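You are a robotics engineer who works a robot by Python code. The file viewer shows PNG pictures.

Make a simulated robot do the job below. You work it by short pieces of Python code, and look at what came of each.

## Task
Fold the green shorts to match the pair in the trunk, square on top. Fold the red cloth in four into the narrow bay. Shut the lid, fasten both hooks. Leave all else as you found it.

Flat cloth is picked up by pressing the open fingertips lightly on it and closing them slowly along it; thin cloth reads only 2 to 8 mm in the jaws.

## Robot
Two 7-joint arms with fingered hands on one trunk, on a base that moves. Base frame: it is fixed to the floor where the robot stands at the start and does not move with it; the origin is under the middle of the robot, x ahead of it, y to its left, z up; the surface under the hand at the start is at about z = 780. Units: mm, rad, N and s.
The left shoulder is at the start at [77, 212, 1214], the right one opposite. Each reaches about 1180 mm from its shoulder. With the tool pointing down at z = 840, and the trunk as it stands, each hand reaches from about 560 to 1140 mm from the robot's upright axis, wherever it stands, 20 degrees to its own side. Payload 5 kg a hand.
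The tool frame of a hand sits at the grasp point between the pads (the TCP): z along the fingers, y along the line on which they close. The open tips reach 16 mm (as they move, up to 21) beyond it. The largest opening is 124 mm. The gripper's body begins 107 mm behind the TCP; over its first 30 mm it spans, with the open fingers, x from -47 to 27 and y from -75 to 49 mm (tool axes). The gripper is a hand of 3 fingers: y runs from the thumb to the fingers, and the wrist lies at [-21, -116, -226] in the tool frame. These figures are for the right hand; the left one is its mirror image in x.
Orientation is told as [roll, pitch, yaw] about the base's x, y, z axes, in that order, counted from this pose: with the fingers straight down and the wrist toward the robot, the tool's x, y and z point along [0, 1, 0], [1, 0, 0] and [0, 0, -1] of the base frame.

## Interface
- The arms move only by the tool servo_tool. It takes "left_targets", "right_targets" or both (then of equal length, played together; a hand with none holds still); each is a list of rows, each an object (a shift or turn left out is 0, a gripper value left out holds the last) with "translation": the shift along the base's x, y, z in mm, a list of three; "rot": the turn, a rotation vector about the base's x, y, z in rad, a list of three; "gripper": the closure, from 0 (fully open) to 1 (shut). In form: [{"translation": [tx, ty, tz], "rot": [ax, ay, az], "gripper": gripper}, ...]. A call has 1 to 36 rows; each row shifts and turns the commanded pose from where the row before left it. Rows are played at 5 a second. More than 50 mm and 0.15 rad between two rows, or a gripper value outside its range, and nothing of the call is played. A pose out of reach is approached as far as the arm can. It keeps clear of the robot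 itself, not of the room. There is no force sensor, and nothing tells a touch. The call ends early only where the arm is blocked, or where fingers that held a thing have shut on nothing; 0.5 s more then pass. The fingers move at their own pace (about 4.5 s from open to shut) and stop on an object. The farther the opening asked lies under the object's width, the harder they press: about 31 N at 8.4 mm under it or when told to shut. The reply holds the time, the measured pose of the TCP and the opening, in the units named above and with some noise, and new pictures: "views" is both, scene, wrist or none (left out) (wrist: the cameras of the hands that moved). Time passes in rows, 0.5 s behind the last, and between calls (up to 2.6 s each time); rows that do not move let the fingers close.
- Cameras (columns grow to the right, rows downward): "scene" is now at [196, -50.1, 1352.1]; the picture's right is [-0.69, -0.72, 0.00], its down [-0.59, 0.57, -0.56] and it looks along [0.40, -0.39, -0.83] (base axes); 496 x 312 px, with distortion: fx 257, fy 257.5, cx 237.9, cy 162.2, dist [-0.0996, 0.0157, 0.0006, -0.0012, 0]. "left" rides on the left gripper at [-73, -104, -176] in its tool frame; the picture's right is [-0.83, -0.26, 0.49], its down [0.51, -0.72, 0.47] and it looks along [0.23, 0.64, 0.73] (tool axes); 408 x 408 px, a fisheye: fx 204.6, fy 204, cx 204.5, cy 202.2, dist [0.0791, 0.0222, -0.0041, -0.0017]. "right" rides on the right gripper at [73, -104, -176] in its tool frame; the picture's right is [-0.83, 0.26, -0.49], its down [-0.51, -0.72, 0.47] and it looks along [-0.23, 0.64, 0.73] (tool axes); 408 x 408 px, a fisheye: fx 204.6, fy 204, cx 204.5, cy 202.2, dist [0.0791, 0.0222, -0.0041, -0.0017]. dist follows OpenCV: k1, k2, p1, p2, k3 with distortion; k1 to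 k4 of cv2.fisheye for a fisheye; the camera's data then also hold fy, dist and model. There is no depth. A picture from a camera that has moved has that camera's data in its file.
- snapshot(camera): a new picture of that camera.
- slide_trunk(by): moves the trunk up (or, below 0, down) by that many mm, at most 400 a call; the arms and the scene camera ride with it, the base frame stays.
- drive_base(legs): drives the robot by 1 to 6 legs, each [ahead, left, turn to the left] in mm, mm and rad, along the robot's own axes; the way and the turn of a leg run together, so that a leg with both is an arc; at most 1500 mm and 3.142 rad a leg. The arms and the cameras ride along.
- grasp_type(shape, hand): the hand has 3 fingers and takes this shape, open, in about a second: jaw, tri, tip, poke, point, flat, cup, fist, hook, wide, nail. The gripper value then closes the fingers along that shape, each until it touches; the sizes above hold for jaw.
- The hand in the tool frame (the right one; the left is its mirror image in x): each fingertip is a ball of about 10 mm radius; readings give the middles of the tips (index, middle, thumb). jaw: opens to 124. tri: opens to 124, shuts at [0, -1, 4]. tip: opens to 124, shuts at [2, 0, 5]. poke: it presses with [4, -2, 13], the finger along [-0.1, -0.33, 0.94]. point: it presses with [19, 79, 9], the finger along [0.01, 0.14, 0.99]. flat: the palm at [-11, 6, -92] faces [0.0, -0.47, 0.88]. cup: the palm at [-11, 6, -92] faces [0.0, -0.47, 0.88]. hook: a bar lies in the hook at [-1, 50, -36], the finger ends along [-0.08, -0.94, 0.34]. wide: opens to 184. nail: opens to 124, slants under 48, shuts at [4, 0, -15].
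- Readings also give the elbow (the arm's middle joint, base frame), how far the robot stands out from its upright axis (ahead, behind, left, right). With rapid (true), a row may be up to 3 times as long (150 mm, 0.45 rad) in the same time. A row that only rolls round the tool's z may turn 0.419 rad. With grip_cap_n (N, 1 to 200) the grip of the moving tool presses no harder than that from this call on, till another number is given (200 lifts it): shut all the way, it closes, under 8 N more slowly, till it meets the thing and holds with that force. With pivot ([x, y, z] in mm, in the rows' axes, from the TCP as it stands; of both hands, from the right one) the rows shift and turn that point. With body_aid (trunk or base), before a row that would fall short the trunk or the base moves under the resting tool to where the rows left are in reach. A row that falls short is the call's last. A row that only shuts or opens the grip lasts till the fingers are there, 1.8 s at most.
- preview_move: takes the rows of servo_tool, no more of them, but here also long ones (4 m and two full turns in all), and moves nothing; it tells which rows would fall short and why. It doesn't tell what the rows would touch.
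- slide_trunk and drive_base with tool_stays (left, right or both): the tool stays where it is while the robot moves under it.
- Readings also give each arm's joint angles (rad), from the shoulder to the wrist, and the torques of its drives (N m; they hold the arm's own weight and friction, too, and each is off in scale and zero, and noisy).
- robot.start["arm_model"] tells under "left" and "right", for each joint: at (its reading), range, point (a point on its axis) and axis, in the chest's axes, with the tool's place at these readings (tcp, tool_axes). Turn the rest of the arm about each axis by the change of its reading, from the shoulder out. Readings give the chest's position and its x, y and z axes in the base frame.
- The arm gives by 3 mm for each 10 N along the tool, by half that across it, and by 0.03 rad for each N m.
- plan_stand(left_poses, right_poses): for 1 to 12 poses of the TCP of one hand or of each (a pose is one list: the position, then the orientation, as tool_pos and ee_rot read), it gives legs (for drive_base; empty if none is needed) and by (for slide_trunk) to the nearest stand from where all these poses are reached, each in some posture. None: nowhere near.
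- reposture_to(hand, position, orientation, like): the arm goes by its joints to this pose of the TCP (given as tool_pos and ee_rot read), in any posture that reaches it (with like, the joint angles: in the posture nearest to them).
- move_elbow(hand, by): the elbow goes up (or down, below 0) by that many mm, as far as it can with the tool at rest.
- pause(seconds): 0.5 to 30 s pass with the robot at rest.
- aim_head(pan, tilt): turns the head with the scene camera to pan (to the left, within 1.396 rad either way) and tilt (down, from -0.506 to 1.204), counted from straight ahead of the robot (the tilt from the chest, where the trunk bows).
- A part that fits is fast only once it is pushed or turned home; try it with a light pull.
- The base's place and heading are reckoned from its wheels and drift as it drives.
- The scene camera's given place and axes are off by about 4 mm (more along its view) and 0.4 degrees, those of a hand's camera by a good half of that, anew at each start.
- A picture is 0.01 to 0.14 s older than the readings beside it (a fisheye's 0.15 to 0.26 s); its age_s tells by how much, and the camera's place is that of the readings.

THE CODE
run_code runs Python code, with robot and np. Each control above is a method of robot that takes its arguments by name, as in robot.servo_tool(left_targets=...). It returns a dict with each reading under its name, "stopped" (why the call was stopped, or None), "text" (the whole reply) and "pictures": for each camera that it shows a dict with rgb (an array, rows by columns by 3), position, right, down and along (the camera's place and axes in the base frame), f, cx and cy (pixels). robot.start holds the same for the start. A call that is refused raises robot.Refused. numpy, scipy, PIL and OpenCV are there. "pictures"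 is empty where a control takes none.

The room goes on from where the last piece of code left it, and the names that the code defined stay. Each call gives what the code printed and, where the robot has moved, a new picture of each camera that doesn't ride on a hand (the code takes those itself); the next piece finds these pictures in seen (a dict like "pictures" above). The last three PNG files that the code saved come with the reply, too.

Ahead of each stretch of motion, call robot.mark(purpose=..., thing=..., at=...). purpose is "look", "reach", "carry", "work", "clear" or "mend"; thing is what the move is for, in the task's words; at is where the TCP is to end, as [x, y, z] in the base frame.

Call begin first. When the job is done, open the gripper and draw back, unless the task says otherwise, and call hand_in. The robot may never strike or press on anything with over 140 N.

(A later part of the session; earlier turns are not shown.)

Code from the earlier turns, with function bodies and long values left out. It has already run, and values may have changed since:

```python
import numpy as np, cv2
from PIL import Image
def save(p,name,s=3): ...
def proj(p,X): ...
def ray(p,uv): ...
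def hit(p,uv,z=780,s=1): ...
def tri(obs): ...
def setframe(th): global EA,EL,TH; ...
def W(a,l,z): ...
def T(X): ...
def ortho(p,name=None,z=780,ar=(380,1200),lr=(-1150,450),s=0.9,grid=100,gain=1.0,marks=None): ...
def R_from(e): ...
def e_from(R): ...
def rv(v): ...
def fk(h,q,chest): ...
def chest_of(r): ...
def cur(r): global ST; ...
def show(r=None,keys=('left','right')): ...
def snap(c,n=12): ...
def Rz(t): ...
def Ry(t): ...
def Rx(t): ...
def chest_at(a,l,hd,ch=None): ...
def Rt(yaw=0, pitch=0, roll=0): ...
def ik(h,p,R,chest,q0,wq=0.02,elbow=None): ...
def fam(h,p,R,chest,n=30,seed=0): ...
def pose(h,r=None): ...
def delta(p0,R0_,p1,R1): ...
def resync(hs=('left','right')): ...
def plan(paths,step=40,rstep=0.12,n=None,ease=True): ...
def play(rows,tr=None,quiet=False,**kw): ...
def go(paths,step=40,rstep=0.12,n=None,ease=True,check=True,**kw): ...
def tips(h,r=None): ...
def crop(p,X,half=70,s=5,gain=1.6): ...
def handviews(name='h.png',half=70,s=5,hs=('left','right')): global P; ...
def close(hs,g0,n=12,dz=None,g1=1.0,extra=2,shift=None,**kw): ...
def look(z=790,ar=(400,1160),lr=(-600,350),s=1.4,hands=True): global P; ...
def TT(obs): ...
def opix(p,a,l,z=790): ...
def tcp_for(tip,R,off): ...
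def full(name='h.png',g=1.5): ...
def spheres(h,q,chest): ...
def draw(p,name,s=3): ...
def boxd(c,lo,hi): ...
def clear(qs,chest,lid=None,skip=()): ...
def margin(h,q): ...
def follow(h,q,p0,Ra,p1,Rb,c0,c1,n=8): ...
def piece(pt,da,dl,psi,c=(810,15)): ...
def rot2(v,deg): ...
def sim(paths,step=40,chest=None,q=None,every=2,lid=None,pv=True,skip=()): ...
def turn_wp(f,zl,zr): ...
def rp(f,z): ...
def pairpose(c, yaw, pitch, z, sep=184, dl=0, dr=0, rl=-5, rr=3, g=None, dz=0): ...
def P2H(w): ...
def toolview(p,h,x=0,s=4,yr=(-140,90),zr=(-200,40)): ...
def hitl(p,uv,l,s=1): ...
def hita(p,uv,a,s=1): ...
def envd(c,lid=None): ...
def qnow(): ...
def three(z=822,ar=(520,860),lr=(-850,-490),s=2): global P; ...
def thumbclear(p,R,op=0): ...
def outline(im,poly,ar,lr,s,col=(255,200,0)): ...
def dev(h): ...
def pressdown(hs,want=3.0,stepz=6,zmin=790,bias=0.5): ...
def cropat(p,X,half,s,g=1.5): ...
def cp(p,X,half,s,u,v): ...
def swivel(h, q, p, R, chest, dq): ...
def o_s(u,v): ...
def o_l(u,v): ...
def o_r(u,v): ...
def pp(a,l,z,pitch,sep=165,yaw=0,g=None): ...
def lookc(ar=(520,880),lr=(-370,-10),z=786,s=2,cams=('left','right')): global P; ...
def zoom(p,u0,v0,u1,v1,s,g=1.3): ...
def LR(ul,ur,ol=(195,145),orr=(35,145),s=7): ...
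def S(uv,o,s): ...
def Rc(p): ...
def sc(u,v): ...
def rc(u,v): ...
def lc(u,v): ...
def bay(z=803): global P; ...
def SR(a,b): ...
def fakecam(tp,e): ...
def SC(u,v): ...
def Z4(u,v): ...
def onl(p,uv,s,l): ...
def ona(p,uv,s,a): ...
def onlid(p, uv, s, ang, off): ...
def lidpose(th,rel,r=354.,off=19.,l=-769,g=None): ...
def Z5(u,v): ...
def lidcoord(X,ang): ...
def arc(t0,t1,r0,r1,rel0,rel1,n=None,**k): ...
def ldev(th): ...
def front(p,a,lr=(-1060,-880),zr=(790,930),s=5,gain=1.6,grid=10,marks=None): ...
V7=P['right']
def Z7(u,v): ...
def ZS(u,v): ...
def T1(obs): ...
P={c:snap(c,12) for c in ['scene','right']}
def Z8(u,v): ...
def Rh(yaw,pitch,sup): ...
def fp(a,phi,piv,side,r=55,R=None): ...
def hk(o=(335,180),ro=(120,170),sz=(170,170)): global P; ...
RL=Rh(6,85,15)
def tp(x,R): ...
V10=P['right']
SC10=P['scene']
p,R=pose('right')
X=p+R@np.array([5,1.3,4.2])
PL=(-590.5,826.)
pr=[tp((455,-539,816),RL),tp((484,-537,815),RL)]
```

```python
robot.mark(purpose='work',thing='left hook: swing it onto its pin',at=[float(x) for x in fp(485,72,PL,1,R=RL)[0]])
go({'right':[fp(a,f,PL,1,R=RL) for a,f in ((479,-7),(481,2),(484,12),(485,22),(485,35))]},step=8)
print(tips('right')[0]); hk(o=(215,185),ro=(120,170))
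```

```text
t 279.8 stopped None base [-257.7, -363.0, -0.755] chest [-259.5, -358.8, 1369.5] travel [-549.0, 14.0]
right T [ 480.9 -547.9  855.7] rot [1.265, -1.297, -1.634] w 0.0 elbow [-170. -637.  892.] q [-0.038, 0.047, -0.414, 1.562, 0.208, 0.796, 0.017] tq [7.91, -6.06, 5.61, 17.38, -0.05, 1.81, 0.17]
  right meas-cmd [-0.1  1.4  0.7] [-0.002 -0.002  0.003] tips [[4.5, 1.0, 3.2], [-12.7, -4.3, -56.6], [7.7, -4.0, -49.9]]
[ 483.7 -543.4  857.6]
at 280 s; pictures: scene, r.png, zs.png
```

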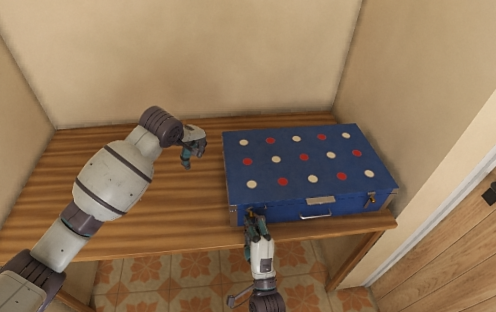

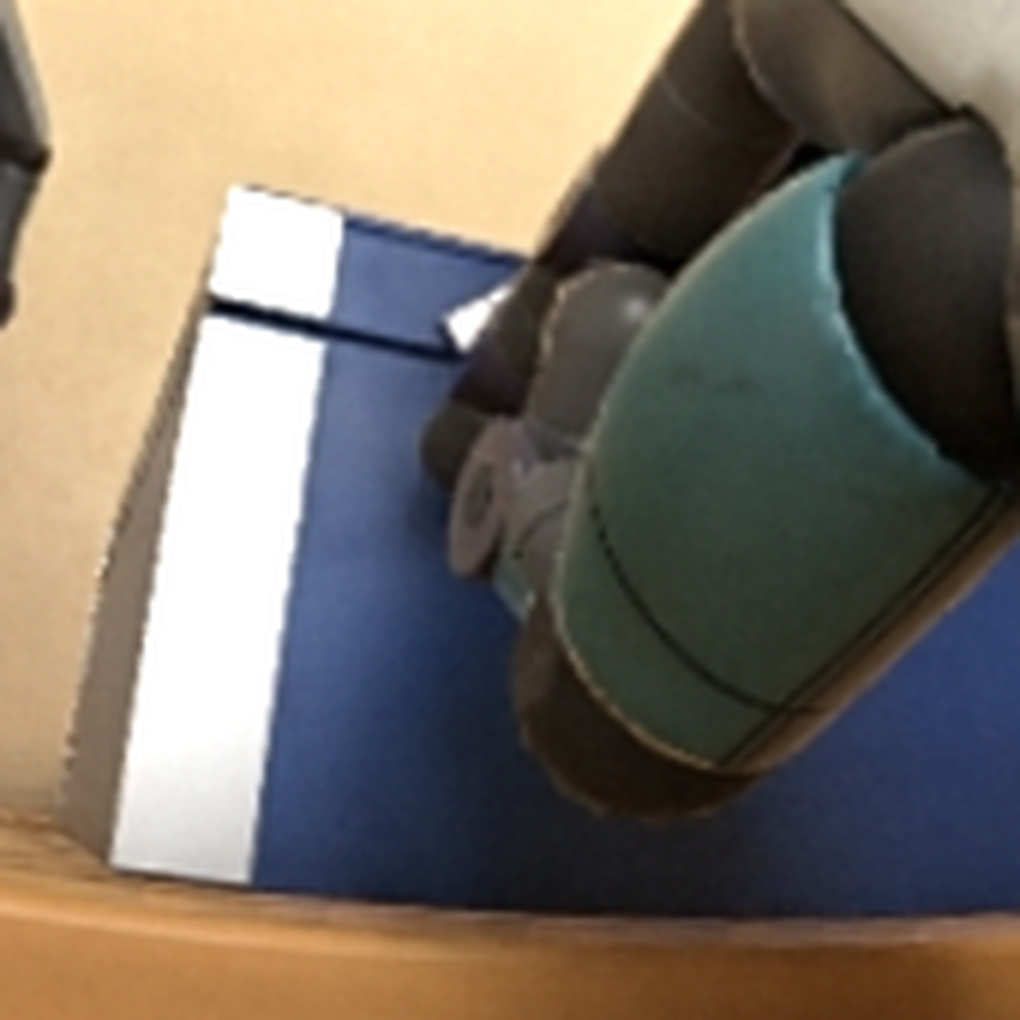

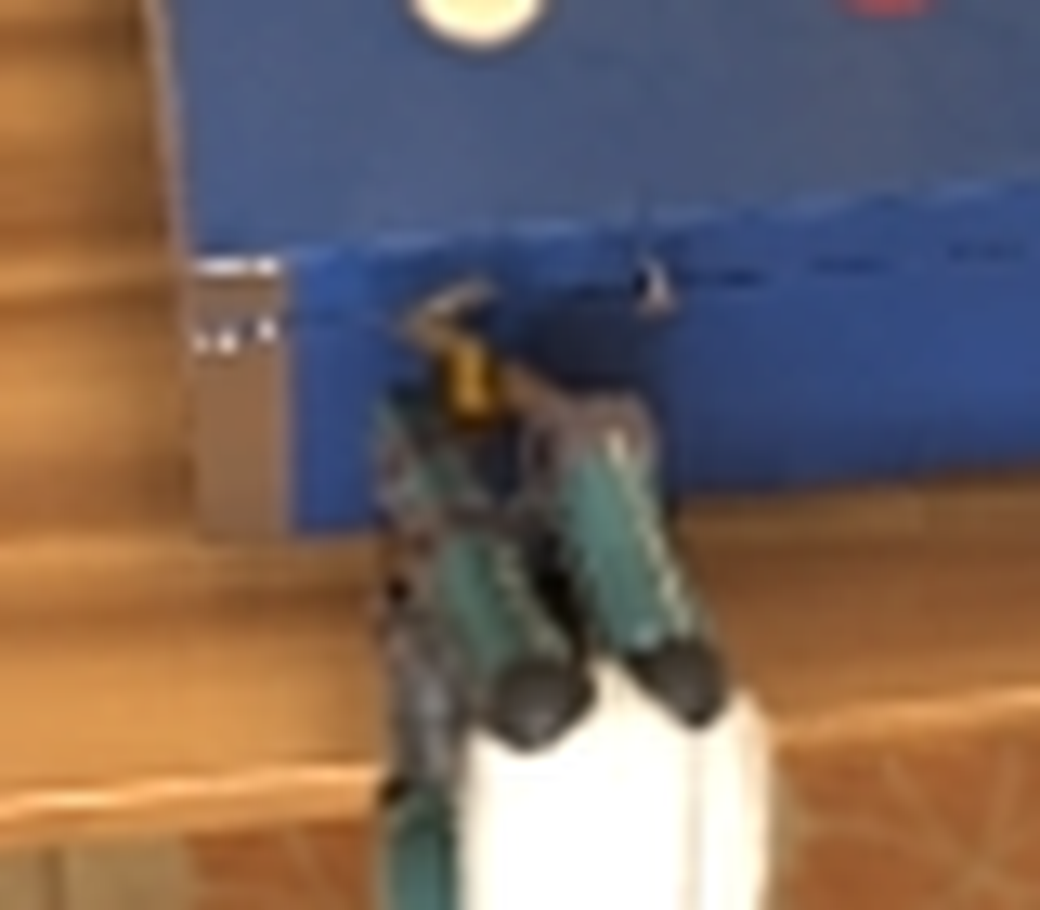

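```python
go({'right':[fp(485,f,PL,1,R=RL,r=r_) for f,r_ in ((45,54),(55,53),(64,53),(71,53))]},step=7)
for i in range(4):
    if dev('right')[1]>3.0: break
    play({'right':[{'translation':[float(x) for x in W(0,-3.0,0.5)]}]},quiet=True); print(dev('right').round(1),tips('right')[0])
hk(o=(215,185),ro=(120,170))
```

```text
t 281.3 stopped None base [-257.7, -363.0, -0.755] chest [-259.6, -358.8, 1369.5] travel [-549.0, 14.0]
right T [ 480.5 -575.7  873.7] rot [1.263, -1.297, -1.632] w 0.0 elbow [-177. -654.  893.] q [-0.045, 0.084, -0.391, 1.621, 0.223, 0.749, 0.038] tq [7.62, -2.89, 6.14, 16.58, 0.18, 1.66, 0.14]
  right meas-cmd [-0.5  1.3  0.2] [-0.002 -0.002  0.003] tips [[3.5, 1.0, 4.4], [-12.7, -4.3, -56.6], [7.7, -4.0, -49.9]]
[-0.2  1.8  0.8] [ 484.9 -574.5  876.3]
[0.1 2.8 0.8] [ 484.3 -574.7  876.2]
[-0.2  5.5  1. ] [ 484.  -575.   876.9]
at 283 s; pictures: scene, r.png, zs.png
```

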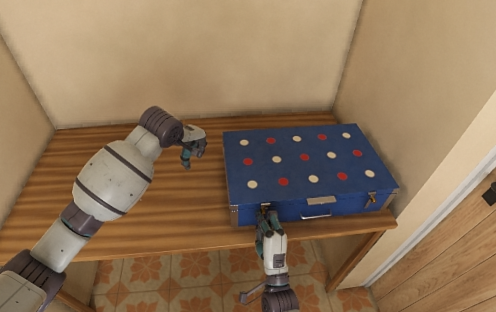

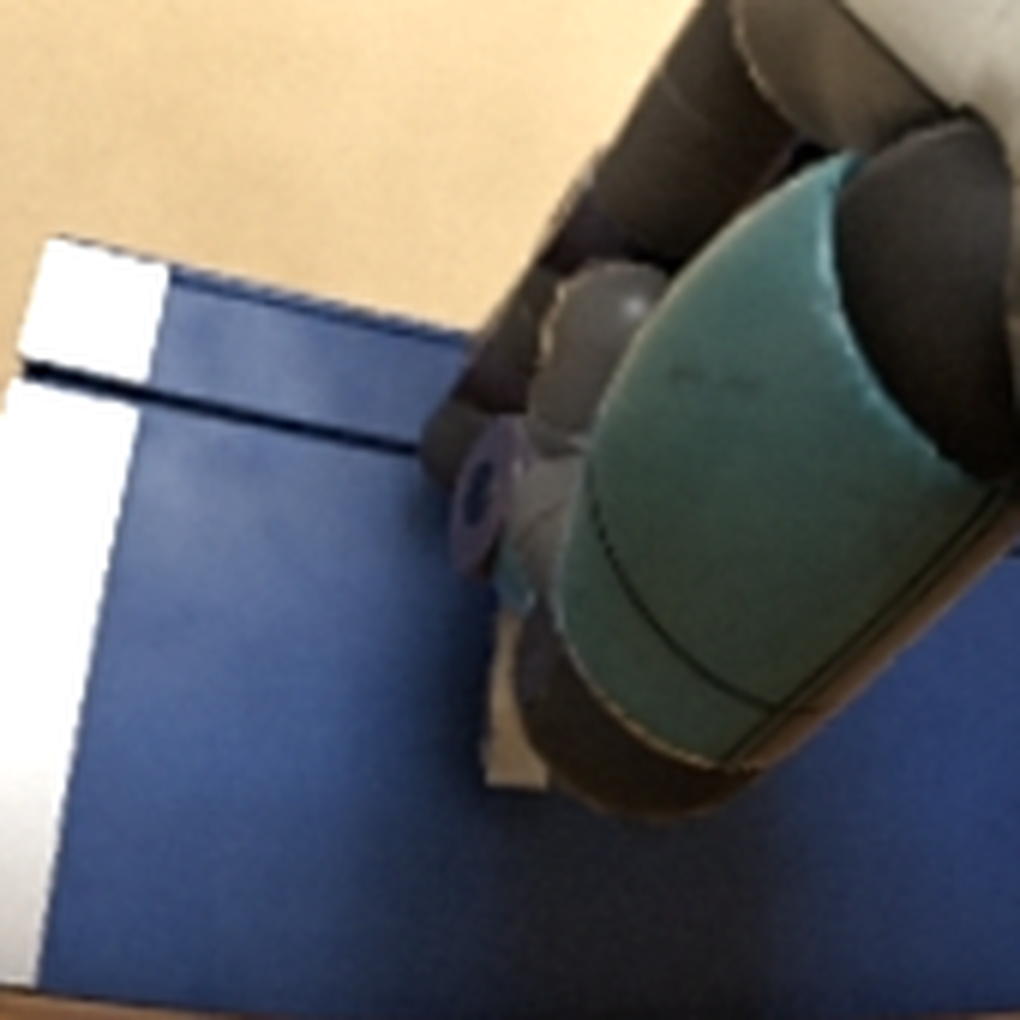

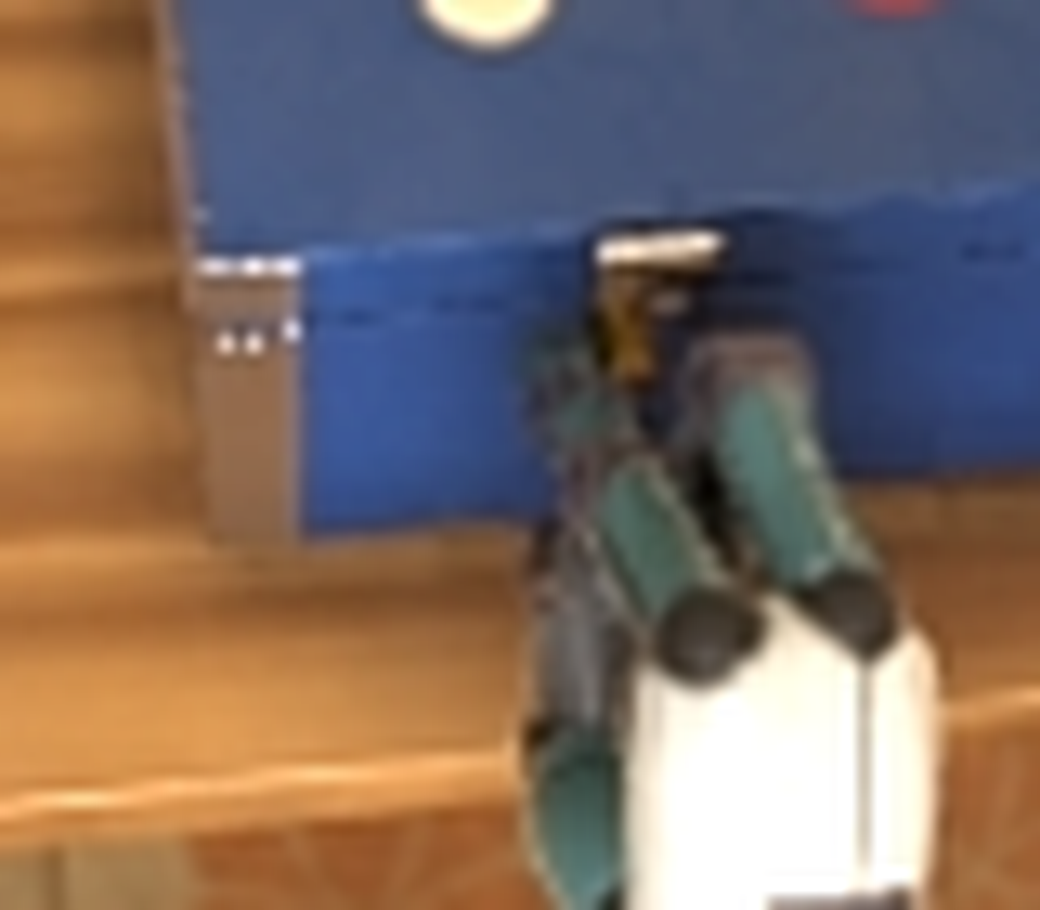

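```python
robot.mark(purpose='clear',thing='trunk',at=[float(x) for x in W(385,-745,900)])
go({'right':[tp((484,-568,877),RL),tp((452,-567,879),RL)]},step=14,quiet=True)
pr=[tp((420,-630,888),Rh(3,83,10)),tp((390,-745,900),Rh(0,80,0))]
pl=[(W(650,-365,950),Rt(-28,5,6),0.0),(W(590,-330,985),Rt(-25,12,4),0.0)]
qs=sim({'left':pl,'right':pr},step=35)
go({'left':pl,'right':pr},step=30)
r=cur(robot.grasp_type(shape='jaw',hand='right')); resync(); show(r)
P={c:snap(c,14) for c in ['scene','right','left']}
save(P['right'],'r.png',3)
Image.fromarray(np.hstack([front(P['right'],493,lr=(-650,-540),zr=(810,920),s=7),front(P['right'],486,lr=(-1000,-890),zr=(810,920),s=7)])).save('f1.png')
Image.fromarray(zoom(P['scene'],210,110,410,250,7,1.3)).save('zs.png')
```

```text
1  l [ 663 -372  940] e0 m(0.57, 4) el[ 251  -22 1011] r [ 425 -613  883] e0 m(0.56, 2) el[-236 -677  908] [(116, 'hd-lid'), (99, 'hd-table'), (282, 'hd-hd')]
3  l [ 629 -353  964] e0 m(0.43, 4) el[ 219   16 1016] r [ 403 -671  891] e0 m(0.65, 2) el[-263 -715  921] [(152, 'hd-lid'), (124, 'hd-table'), (335, 'hd-hd')]
5  l [ 597 -334  982] e0 m(0.31, 4) el[ 185   49 1024] r [ 388 -733  897] e0 m(0.65, 4) el[-281 -759  937] [(180, 'el-lwall'), (142, 'hd-table'), (394, 'hd-hd')]
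6  l [ 590 -330  985] e0 m(0.29, 4) el[ 176   57 1026] r [ 386 -749  899] e0 m(0.65, 4) el[-284 -770  941] [(172, 'el-lwall'), (145, 'hd-table'), (409, 'hd-hd')]
['every row is in reach', 'left fingertips at the last pose, as now bent (base frame): [[379.0, -598.0, 986.0], [398.0, -584.0, 988.0], [348.0, -544.0, 974.0]]', 'right fingertips at the last pose, as now bent (base frame): [[-5.0, -840.0, 900.0], [-67.0, -827.0, 905.0], [-52.0, -811.0, 904.0]]']
t 286.5 stopped None base [-257.7, -363.0, -0.755] chest [-259.8, -358.9, 1369.7] travel [-549.0, 14.0]
left T [ 589.9 -330.1  984.9] rot [0.066, -0.213, -0.927] w 117.7 elbow [ 166.   37. 1005.] q [0.284, 0.71, -0.182, 2.231, 0.433, -1.265, 0.384] tq [19.36, 18.82, 13.44, 11.94, -0.57, 1.07, 0.13]
right T [ 385.3 -748.2  898.7] rot [0.034, -1.398, -0.518] w 0.0 elbow [-284. -758.  938.] q [-0.237, 0.344, -0.171, 1.866, 0.225, 0.656, 0.023] tq [-0.81, 8.65, 10.05, 16.63, -0.04, 1.79, 0.03]
  left meas-cmd [-0.1 -0.1 -0.1] [-0.005  0.001 -0.003] tips [[-8.5, 70.5, 4.1], [16.1, 71.5, 4.8], [-0.2, -71.4, 2.3]]
  right meas-cmd [-0.3  0.7 -0.1] [ 0.004 -0.004  0.004] tips [[4.8, 0.7, 3.9], [-12.7, -4.3, -56.6], [7.7, -4.0, -49.9]]
t 287.4 stopped None base [-257.7, -363.0, -0.755] chest [-259.8, -359.1, 1369.8] travel [-549.0, 14.0]
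left T [ 590.1 -330.2  984.8] rot [0.066, -0.211, -0.927] w 117.7 elbow [ 166.   37. 1005.] q [0.286, 0.71, -0.183, 2.229, 0.433, -1.267, 0.382] tq [19.52, 19.04, 13.67, 12.59, -0.56, 1.18, 0.26]
right T [ 385.3 -748.2  898.7] rot [0.037, -1.398, -0.522] w 115.3 elbow [-285. -757.  938.] q [-0.237, 0.34, -0.171, 1.866, 0.225, 0.656, 0.021] tq [-0.36, 8.97, 9.09, 16.35, -0.12, 1.59, 0.24]
at 288 s; pictures: scene, r.png, f1.png, zs.png
```

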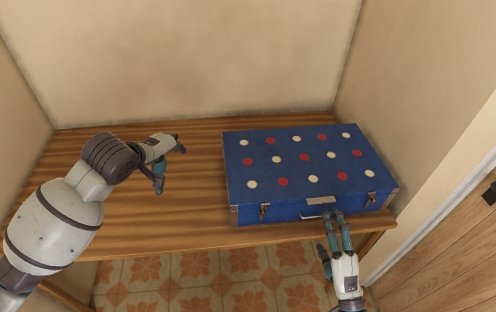

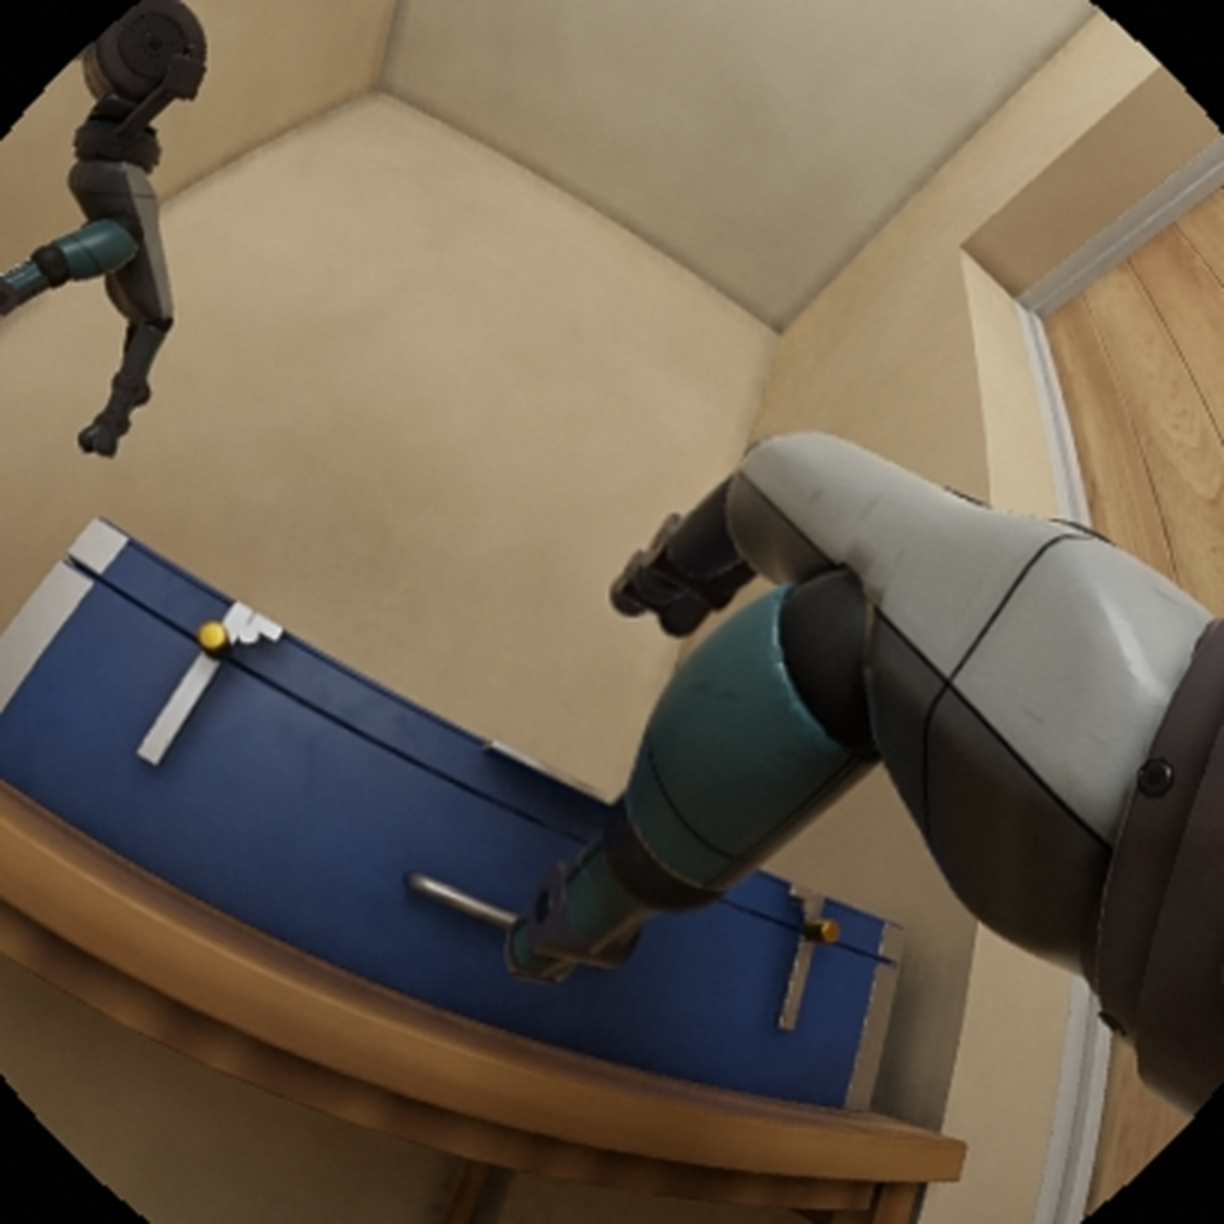

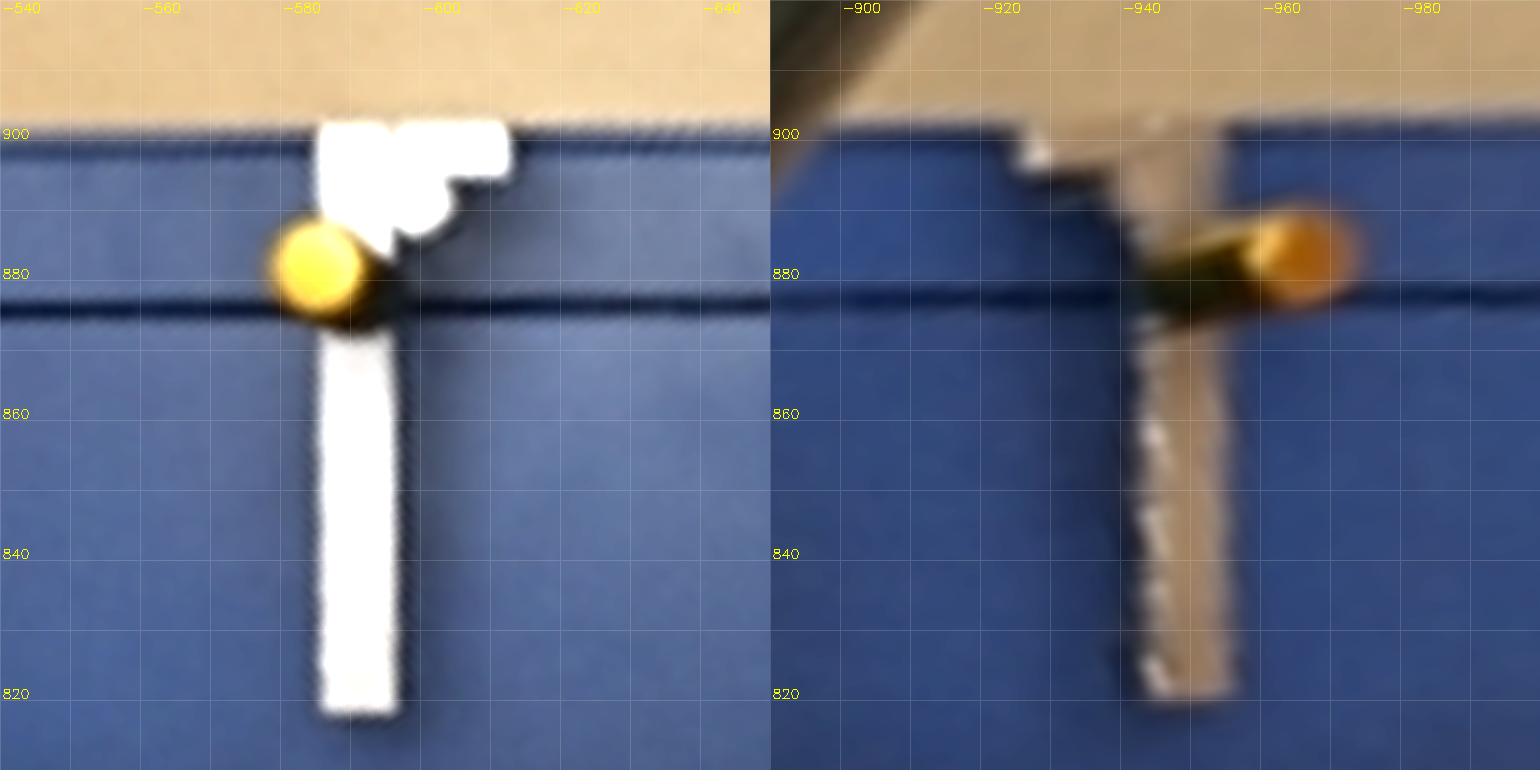

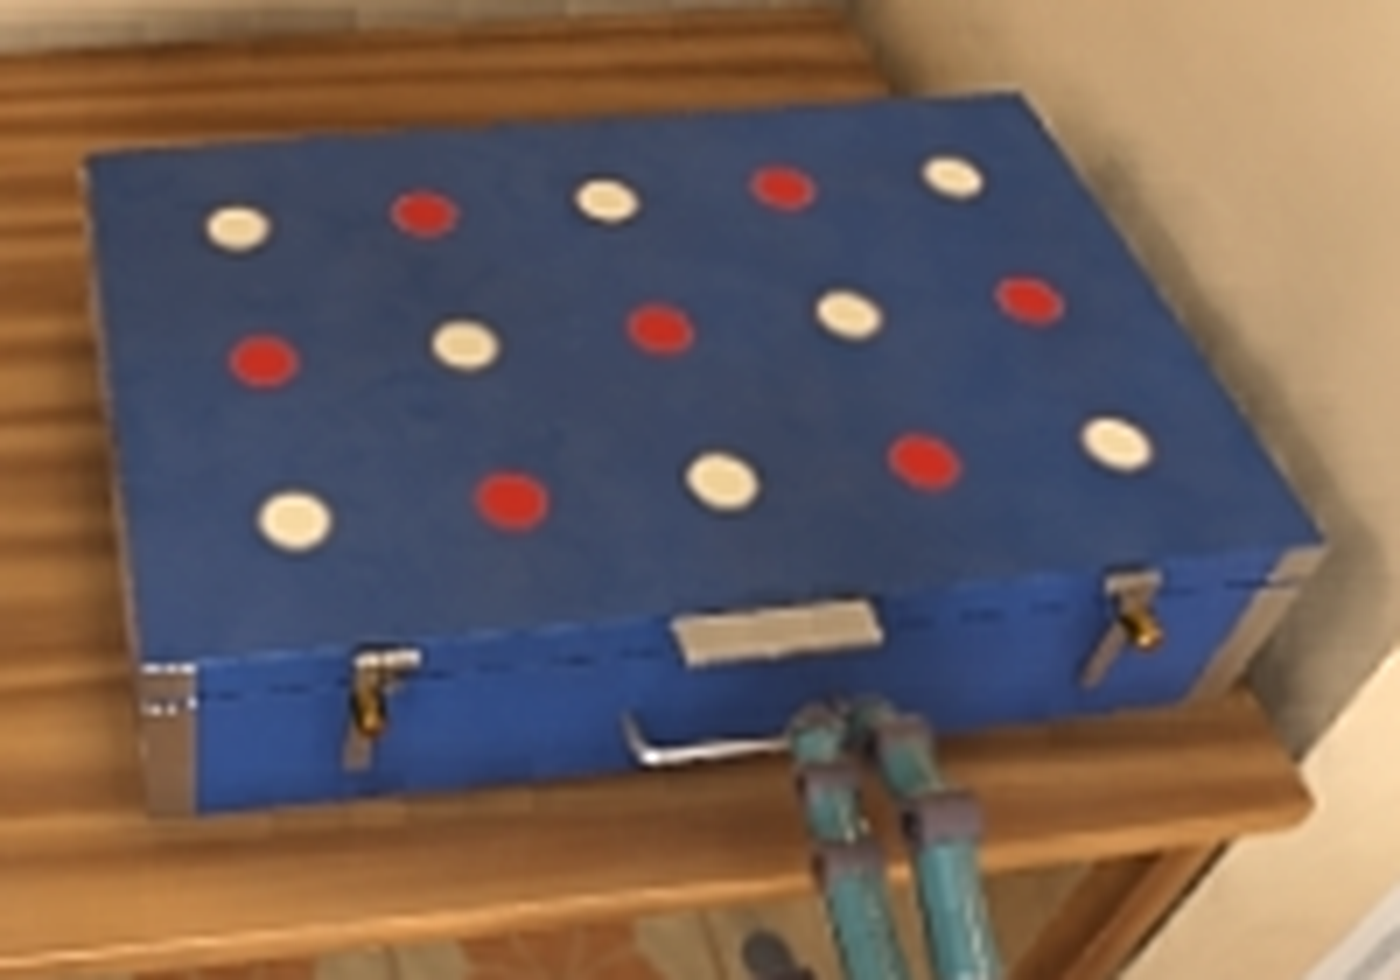

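Request:
hand_in()

```text
Handed in.
```

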